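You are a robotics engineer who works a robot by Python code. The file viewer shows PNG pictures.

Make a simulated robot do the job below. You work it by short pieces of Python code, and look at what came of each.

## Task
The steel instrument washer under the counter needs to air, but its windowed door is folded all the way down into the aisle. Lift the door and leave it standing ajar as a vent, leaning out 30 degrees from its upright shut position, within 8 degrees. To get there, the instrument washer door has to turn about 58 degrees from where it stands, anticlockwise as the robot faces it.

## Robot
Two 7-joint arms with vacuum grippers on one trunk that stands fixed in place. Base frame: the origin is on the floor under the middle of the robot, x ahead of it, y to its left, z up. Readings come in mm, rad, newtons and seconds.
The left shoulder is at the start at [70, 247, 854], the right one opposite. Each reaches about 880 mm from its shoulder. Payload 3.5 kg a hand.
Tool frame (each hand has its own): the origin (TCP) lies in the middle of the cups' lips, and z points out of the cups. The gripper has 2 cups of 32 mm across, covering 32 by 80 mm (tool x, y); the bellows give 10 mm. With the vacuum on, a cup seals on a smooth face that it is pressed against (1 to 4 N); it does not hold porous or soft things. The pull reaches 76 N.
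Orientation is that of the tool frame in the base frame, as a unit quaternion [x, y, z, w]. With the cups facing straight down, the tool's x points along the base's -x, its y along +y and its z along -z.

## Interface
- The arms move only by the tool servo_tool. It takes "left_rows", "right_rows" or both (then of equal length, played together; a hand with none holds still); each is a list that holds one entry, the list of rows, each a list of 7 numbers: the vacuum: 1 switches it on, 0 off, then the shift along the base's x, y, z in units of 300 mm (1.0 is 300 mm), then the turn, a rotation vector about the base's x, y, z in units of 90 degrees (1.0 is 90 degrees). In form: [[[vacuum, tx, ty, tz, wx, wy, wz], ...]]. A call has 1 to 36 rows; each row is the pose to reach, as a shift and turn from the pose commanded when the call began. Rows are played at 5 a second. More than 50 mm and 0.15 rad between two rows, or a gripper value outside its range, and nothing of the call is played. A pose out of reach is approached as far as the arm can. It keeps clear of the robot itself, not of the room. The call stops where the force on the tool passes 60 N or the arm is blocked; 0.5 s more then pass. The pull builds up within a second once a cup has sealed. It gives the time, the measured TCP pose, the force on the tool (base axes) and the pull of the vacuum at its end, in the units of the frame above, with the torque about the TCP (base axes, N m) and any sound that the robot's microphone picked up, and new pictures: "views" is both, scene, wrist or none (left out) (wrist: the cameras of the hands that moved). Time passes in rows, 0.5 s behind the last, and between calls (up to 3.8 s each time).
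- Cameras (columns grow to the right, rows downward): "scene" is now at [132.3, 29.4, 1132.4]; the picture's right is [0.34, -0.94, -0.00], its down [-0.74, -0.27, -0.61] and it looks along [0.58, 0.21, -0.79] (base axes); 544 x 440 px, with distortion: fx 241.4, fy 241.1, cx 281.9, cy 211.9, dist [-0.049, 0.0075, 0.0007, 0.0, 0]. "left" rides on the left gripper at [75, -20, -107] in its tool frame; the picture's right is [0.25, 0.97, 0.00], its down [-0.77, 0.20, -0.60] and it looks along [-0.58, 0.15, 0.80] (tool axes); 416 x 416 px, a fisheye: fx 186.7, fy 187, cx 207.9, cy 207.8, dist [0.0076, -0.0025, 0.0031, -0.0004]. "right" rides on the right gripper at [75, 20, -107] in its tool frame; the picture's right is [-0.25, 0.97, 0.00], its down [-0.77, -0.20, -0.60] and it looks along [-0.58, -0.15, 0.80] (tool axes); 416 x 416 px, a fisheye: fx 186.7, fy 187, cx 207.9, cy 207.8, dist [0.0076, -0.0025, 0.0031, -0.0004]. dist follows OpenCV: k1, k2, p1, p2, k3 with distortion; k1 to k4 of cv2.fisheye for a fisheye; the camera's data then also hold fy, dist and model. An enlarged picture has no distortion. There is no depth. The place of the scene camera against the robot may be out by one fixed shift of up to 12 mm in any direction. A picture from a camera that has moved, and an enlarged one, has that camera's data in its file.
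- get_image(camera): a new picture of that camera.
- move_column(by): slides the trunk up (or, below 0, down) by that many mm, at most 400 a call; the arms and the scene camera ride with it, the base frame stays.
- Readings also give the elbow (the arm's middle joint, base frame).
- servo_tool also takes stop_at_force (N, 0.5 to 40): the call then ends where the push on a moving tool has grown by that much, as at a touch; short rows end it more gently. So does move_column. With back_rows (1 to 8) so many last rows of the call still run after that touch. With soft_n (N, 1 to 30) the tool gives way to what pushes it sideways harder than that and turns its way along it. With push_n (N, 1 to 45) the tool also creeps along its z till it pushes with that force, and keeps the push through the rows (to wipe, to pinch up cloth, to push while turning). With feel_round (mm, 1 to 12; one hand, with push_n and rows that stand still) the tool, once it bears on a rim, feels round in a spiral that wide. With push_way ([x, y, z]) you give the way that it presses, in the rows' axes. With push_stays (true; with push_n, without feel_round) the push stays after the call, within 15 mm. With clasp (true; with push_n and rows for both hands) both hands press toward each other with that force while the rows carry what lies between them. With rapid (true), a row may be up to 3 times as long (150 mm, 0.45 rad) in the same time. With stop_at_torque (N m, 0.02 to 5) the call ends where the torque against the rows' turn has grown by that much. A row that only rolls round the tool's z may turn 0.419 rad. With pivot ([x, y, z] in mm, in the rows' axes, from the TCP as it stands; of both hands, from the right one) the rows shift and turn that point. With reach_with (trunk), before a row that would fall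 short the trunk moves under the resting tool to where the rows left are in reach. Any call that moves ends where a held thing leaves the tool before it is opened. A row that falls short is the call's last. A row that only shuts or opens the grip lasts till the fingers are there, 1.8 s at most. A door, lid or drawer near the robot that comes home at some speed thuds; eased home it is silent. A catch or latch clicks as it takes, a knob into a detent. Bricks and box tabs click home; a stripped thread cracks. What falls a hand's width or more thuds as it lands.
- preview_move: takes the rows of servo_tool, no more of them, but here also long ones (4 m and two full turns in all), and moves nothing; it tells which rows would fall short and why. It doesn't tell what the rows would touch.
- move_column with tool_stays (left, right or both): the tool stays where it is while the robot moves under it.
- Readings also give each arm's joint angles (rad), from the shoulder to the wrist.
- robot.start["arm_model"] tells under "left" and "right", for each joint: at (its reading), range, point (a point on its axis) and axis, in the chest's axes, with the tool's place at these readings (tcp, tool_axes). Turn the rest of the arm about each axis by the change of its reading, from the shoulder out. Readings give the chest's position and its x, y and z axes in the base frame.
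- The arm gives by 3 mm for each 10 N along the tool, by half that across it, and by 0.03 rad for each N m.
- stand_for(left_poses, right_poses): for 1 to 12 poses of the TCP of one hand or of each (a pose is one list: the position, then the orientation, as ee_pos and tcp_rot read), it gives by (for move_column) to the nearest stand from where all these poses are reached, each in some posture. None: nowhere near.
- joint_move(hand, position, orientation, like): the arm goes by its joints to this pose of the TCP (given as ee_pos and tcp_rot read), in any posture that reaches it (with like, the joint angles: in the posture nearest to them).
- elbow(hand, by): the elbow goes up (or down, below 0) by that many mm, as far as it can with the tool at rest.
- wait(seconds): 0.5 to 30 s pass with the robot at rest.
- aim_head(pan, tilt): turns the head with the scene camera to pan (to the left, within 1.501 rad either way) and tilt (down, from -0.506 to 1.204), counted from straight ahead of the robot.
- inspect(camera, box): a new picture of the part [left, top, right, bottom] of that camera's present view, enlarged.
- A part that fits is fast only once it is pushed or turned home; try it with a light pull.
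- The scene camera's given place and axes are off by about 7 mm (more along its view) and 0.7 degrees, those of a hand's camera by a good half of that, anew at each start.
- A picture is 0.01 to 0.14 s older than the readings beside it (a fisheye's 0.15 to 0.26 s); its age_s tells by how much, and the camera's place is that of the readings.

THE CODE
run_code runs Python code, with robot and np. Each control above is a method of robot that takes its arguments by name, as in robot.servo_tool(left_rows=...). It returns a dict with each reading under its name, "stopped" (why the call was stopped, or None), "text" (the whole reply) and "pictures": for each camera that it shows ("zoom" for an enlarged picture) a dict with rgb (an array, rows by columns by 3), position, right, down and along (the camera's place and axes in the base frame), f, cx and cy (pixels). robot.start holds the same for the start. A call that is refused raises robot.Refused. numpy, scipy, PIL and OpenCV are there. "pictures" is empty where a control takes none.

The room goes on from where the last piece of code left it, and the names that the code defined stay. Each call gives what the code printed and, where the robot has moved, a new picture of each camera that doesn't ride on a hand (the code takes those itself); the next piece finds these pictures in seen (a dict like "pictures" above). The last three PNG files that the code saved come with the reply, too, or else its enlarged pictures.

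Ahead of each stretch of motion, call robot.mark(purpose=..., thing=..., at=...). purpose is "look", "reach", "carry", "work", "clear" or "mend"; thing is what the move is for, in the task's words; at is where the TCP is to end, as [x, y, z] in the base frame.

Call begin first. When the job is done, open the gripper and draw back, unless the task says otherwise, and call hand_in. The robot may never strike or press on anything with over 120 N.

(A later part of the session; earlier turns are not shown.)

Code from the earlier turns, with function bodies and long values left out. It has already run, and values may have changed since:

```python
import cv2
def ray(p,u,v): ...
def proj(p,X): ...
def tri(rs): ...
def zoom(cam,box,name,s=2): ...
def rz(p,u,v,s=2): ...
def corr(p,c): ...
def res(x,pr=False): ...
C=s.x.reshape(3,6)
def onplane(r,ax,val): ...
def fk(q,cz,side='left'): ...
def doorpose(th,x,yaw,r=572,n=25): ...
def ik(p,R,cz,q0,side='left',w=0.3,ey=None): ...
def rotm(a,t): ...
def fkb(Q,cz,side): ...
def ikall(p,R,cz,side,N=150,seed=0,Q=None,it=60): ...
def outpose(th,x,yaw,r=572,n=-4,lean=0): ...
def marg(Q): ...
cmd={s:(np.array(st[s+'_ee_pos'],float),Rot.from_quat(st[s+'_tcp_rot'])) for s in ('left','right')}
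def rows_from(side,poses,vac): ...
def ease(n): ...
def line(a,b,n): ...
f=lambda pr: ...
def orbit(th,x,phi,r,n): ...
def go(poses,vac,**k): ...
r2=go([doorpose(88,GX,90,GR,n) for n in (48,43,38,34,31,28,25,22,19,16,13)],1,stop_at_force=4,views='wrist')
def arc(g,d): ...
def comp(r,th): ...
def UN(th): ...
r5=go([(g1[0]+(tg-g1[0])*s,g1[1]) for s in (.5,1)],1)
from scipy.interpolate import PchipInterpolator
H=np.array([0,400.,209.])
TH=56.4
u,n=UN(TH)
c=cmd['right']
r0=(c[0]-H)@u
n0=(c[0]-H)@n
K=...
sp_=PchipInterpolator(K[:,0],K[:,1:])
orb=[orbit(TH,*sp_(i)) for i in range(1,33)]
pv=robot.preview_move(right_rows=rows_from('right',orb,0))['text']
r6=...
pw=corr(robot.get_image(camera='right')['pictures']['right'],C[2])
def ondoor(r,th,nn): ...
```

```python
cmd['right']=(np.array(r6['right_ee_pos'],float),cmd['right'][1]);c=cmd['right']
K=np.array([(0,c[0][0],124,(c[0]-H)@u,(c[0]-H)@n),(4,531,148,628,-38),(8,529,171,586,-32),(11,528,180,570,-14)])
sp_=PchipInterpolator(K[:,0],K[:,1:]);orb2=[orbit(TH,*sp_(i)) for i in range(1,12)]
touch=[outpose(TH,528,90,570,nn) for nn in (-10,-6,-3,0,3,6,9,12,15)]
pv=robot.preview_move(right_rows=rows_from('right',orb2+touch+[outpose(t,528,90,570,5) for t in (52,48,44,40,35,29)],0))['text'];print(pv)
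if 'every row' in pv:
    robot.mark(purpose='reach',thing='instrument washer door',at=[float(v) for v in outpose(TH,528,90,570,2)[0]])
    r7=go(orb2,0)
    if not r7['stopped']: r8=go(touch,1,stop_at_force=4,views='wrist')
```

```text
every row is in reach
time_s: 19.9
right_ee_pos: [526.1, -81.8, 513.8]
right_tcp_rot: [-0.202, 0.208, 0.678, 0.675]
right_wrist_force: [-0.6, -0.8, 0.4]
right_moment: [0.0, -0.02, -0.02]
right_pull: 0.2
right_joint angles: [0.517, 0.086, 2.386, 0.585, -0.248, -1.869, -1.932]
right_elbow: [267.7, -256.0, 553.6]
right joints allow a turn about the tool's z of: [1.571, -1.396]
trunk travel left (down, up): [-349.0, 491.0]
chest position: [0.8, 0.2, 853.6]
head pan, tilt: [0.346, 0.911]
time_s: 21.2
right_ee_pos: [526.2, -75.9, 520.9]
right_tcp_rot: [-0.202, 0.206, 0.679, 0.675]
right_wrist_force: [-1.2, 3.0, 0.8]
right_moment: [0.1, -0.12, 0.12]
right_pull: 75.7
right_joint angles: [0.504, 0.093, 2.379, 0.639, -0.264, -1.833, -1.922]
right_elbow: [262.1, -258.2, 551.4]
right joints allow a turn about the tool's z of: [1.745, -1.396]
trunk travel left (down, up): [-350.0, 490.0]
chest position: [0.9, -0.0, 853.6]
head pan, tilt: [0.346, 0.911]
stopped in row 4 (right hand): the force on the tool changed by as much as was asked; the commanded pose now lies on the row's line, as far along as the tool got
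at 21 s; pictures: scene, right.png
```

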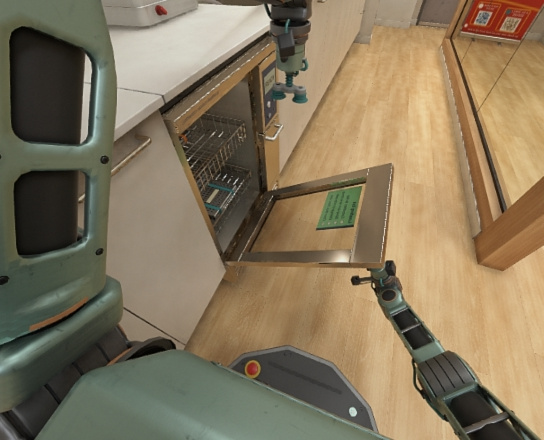

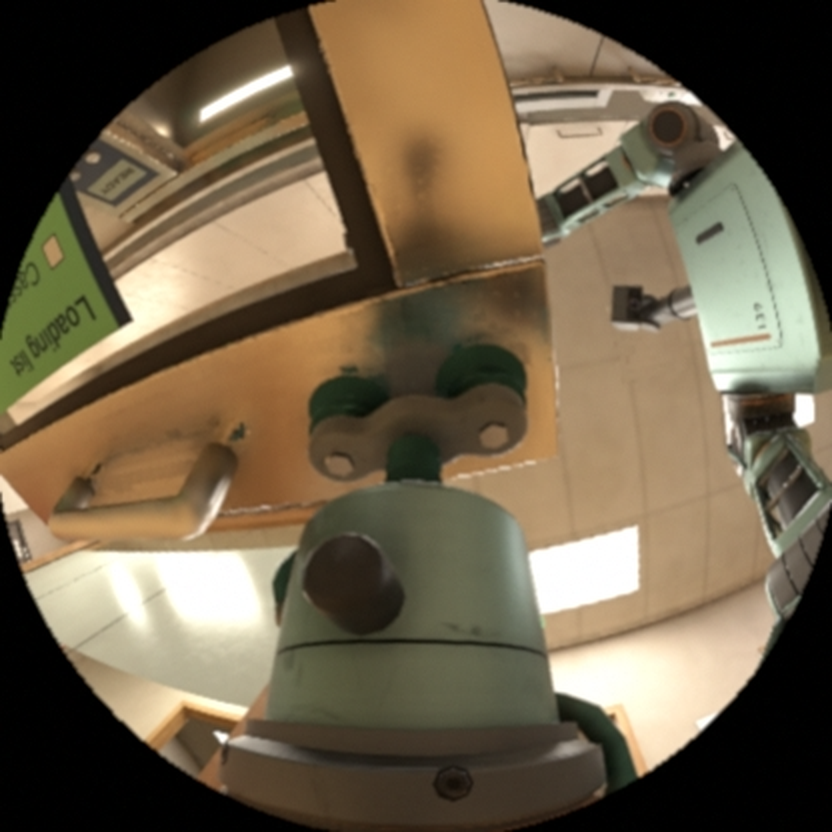

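```python
g2=cmd['right']
path=[arc(g2,26.6*s) for s in ease(22)]
pv=robot.preview_move(right_rows=rows_from('right',path,1))['text'];print(pv)
if 'every row' in pv:
    robot.mark(purpose='work',thing='instrument washer door',at=[float(v) for v in path[-1][0]])
    r9=go(path,1,views='wrist');comp(r9,30)
    ang=lambda p:np.degrees(np.arctan2(-(p[1]-H[1]),p[2]-H[2]))
    print(path[-1][0],'turned',ang(r2['right_ee_pos'])-ang(r5['right_ee_pos']),ang(r8['right_ee_pos'])-ang(r9['right_ee_pos']))
    za=zoom('scene',[205,120,345,290],'a')
    zb=zoom('left',[70,30,290,230],'b')
```

```text
every row is in reach
time_s: 26.1
right_ee_pos: [526.6, 111.9, 699.5]
right_tcp_rot: [-0.347, 0.357, 0.612, 0.614]
right_wrist_force: [-2.0, -4.9, -9.7]
right_moment: [0.3, 0.12, -0.28]
right_pull: 75.4
right_joint angles: [0.855, 0.312, 1.827, 1.471, -0.251, -0.703, -2.025]
right_elbow: [339.0, -328.6, 633.5]
right joints allow a turn about the tool's z of: [5.585, -1.571]
trunk travel left (down, up): [-350.0, 490.0]
chest position: [0.8, -0.5, 853.9]
head pan, tilt: [0.346, 0.911]
radial -6.0 normal -9.1
[526.2        114.12805819 700.97525637] turned 31.563441716006615 26.331310456202722
a (544, 442)
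b (416, 416)
at 26 s; pictures: scene, right.png, a.png, b.png
```

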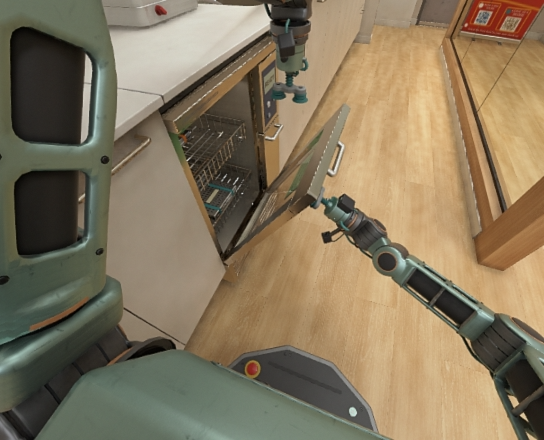

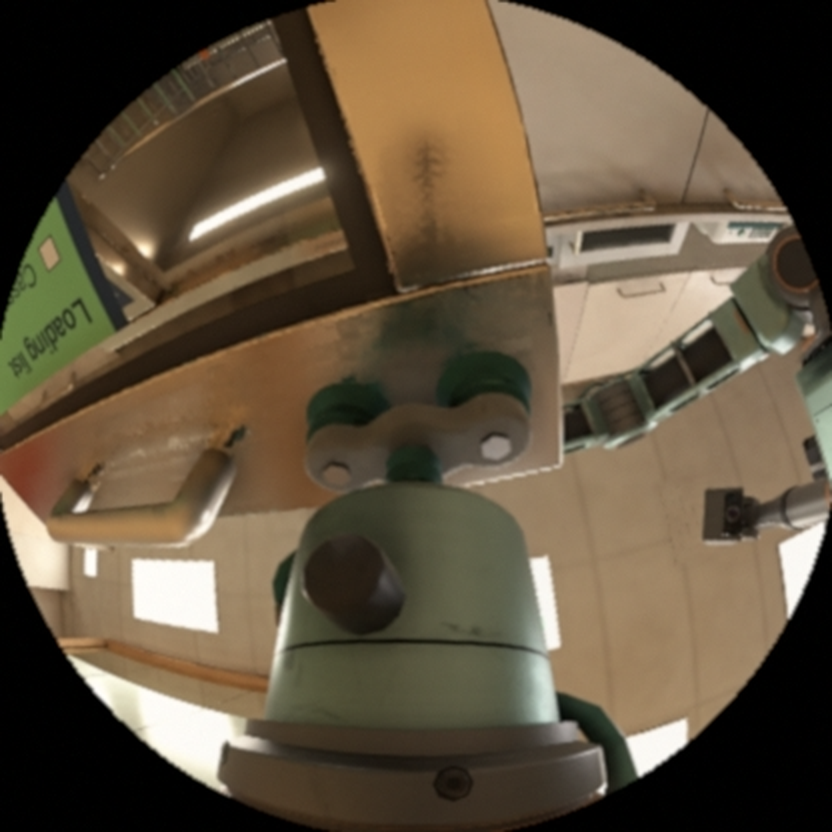

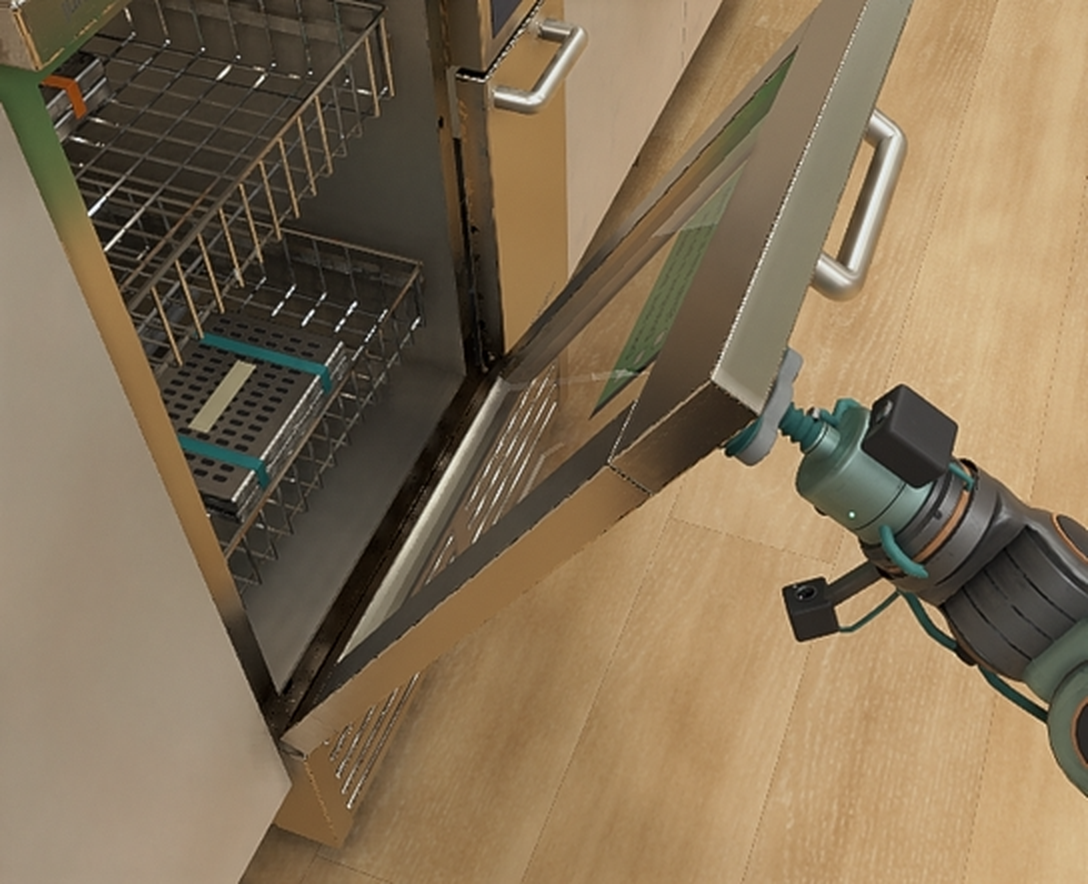

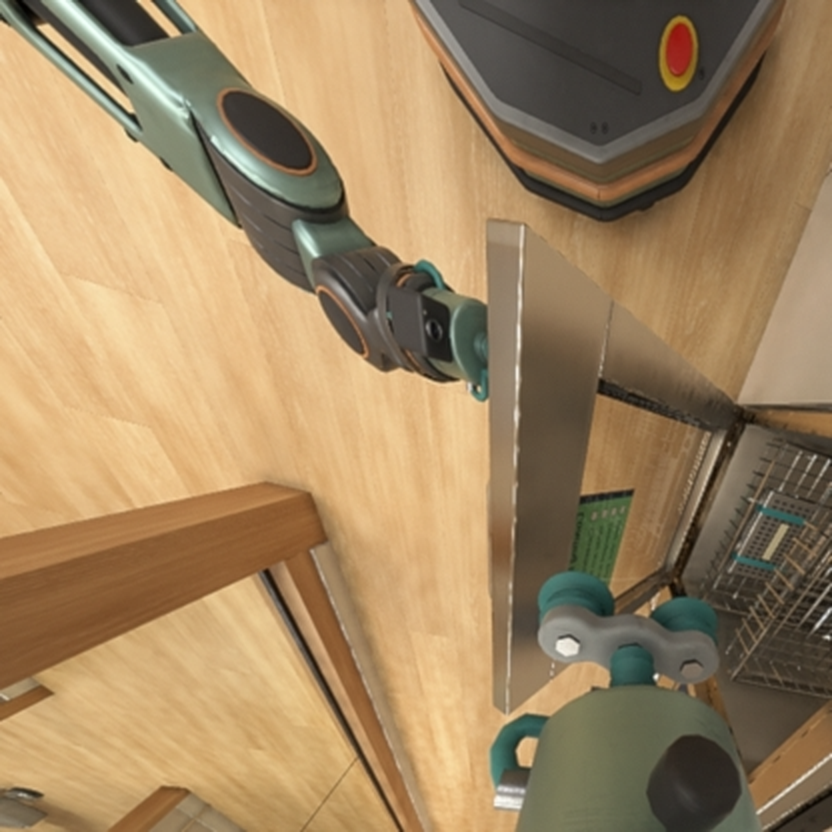

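```python
X,e=tri([rz(corr(za,C[0]),712,378),rz(corr(zb,C[1]),524,223)]);print('inner tip',X.round(1),e,'lean',ang(X)+np.degrees(np.arctan2(30,612)))
u,n=UN(30);c=cmd['right']
end=(c[0]-130*n+np.array([-10,-50,0]),c[1])
path=[(c[0]-2*n,c[1]),(c[0]-5*n,c[1])]+line((c[0]-5*n,c[1]),end,9)
pv=robot.preview_move(right_rows=rows_from('right',path,0))['text'];print(pv)
if 'every row' in pv:
    robot.mark(purpose='clear',thing='instrument washer door',at=[float(v) for v in end[0]])
    r10=go(path,0,views='wrist')
    za2=zoom('scene',[205,120,345,290],'a')
    zb2=zoom('left',[70,30,290,230],'b')
```

```text
inner tip [473.5 110.1 749.8] [1.4, 1.4] lean 31.003236332322466
every row is in reach
time_s: 28.8
right_ee_pos: [517.9, -48.4, 634.5]
right_tcp_rot: [-0.35, 0.359, 0.611, 0.613]
right_wrist_force: [0.6, 0.5, -0.4]
right_moment: [0.02, 0.02, 0.03]
right_pull: 0.0
right_joint angles: [0.719, 0.62, 1.871, 1.501, -0.325, -0.997, -1.953]
right_elbow: [280.7, -428.0, 630.2]
right joints allow a turn about the tool's z of: [5.411, -1.571]
trunk travel left (down, up): [-350.0, 490.0]
chest position: [0.8, -0.4, 855.1]
head pan, tilt: [0.346, 0.911]
a (544, 442)
b (416, 416)
at 29 s; pictures: scene, right.png, a.png, b.png
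```

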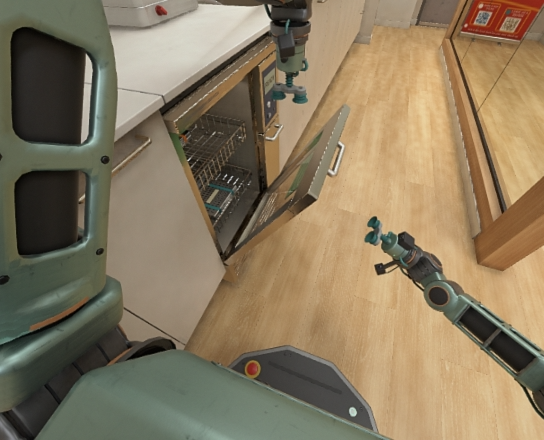

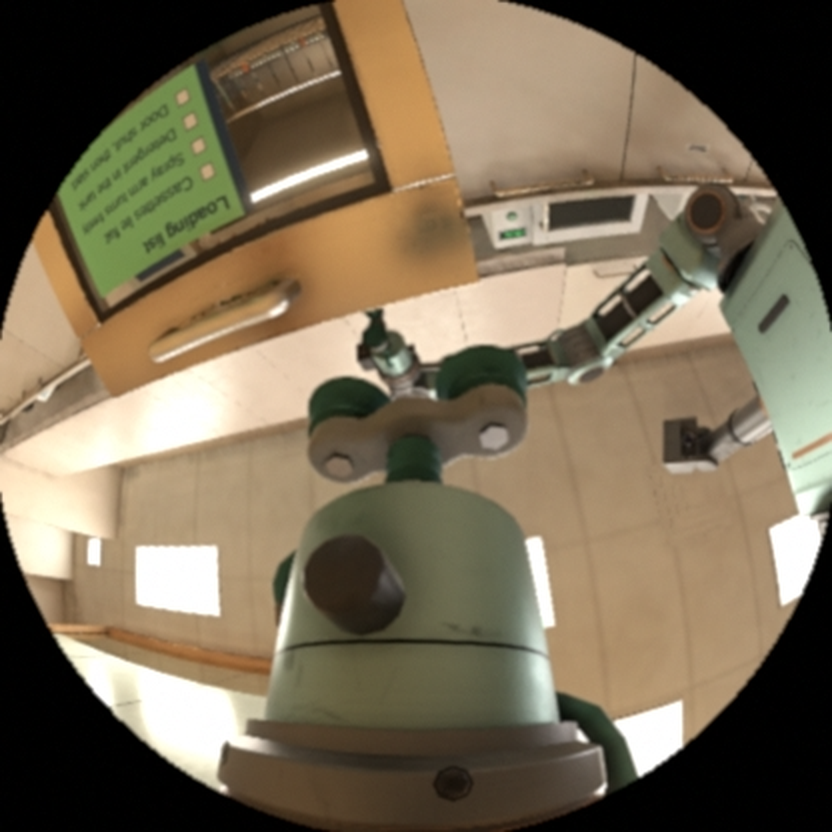

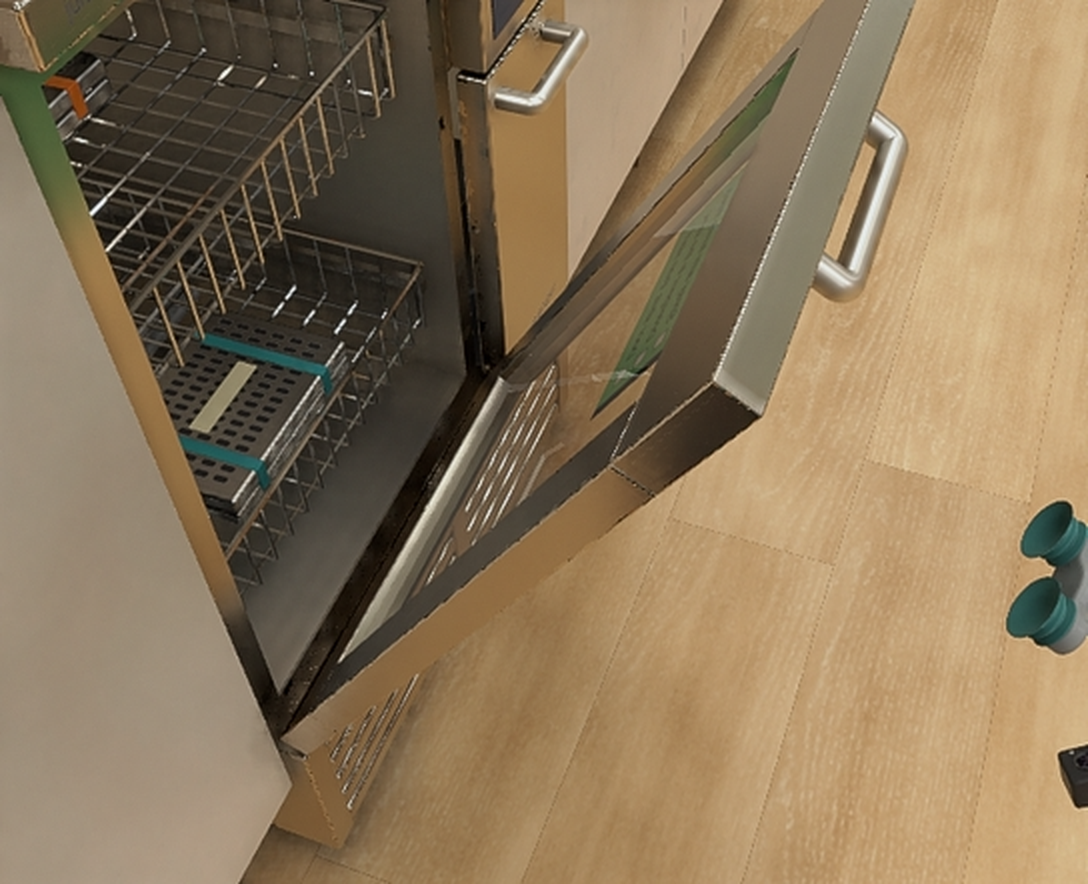

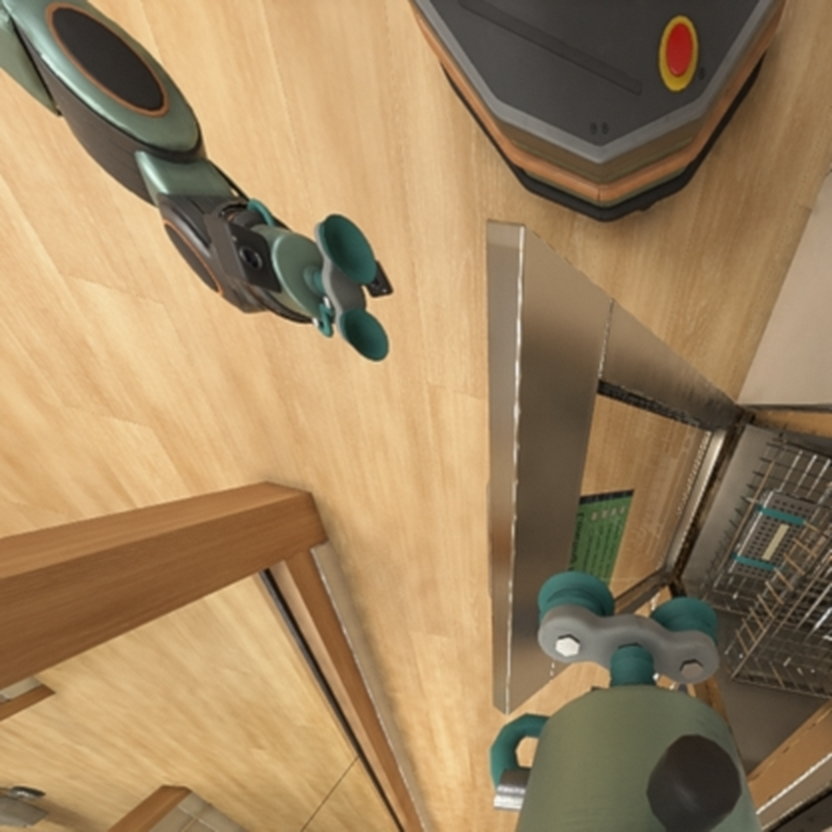

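```python
robot.wait(seconds=3)
zb3=zoom('left',[70,30,290,230],'b')
g=lambda p:cv2.cvtColor(p['rgb'],cv2.COLOR_RGB2GRAY)[90:140,230:290].astype(np.float32)
print('shift px',cv2.phaseCorrelate(g(zb2),g(zb3)))
X,e=tri([rz(corr(za2,C[0]),714,381),rz(corr(zb2,C[1]),524,226)]);print(X.round(1),e,'lean',ang(X)+np.degrees(np.arctan2(30,612)))
```

```text
b (416, 416)
shift px ((-0.005012388312405136, -0.028456597108956316), 1.0161901350021363)
[473.3 110.  748.9] [1.5, 1.5] lean 31.04610484928617
at 32 s; pictures: scene, b.png
```

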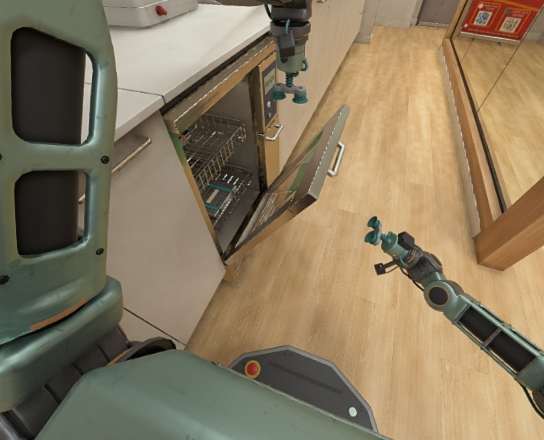

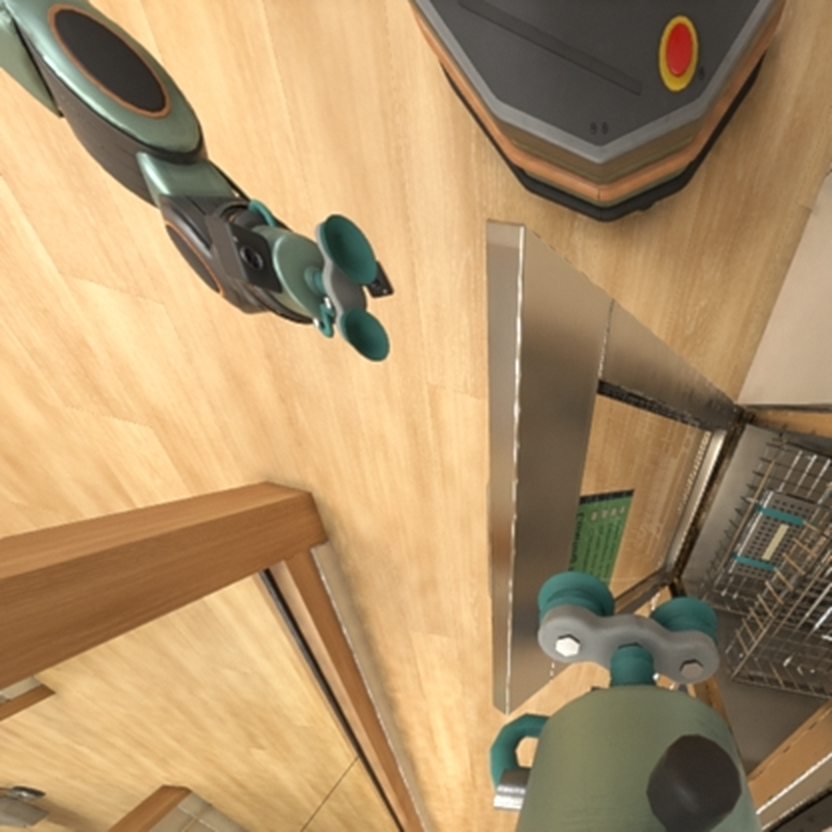

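Request:
hand_in()

```text
Handed in.
```

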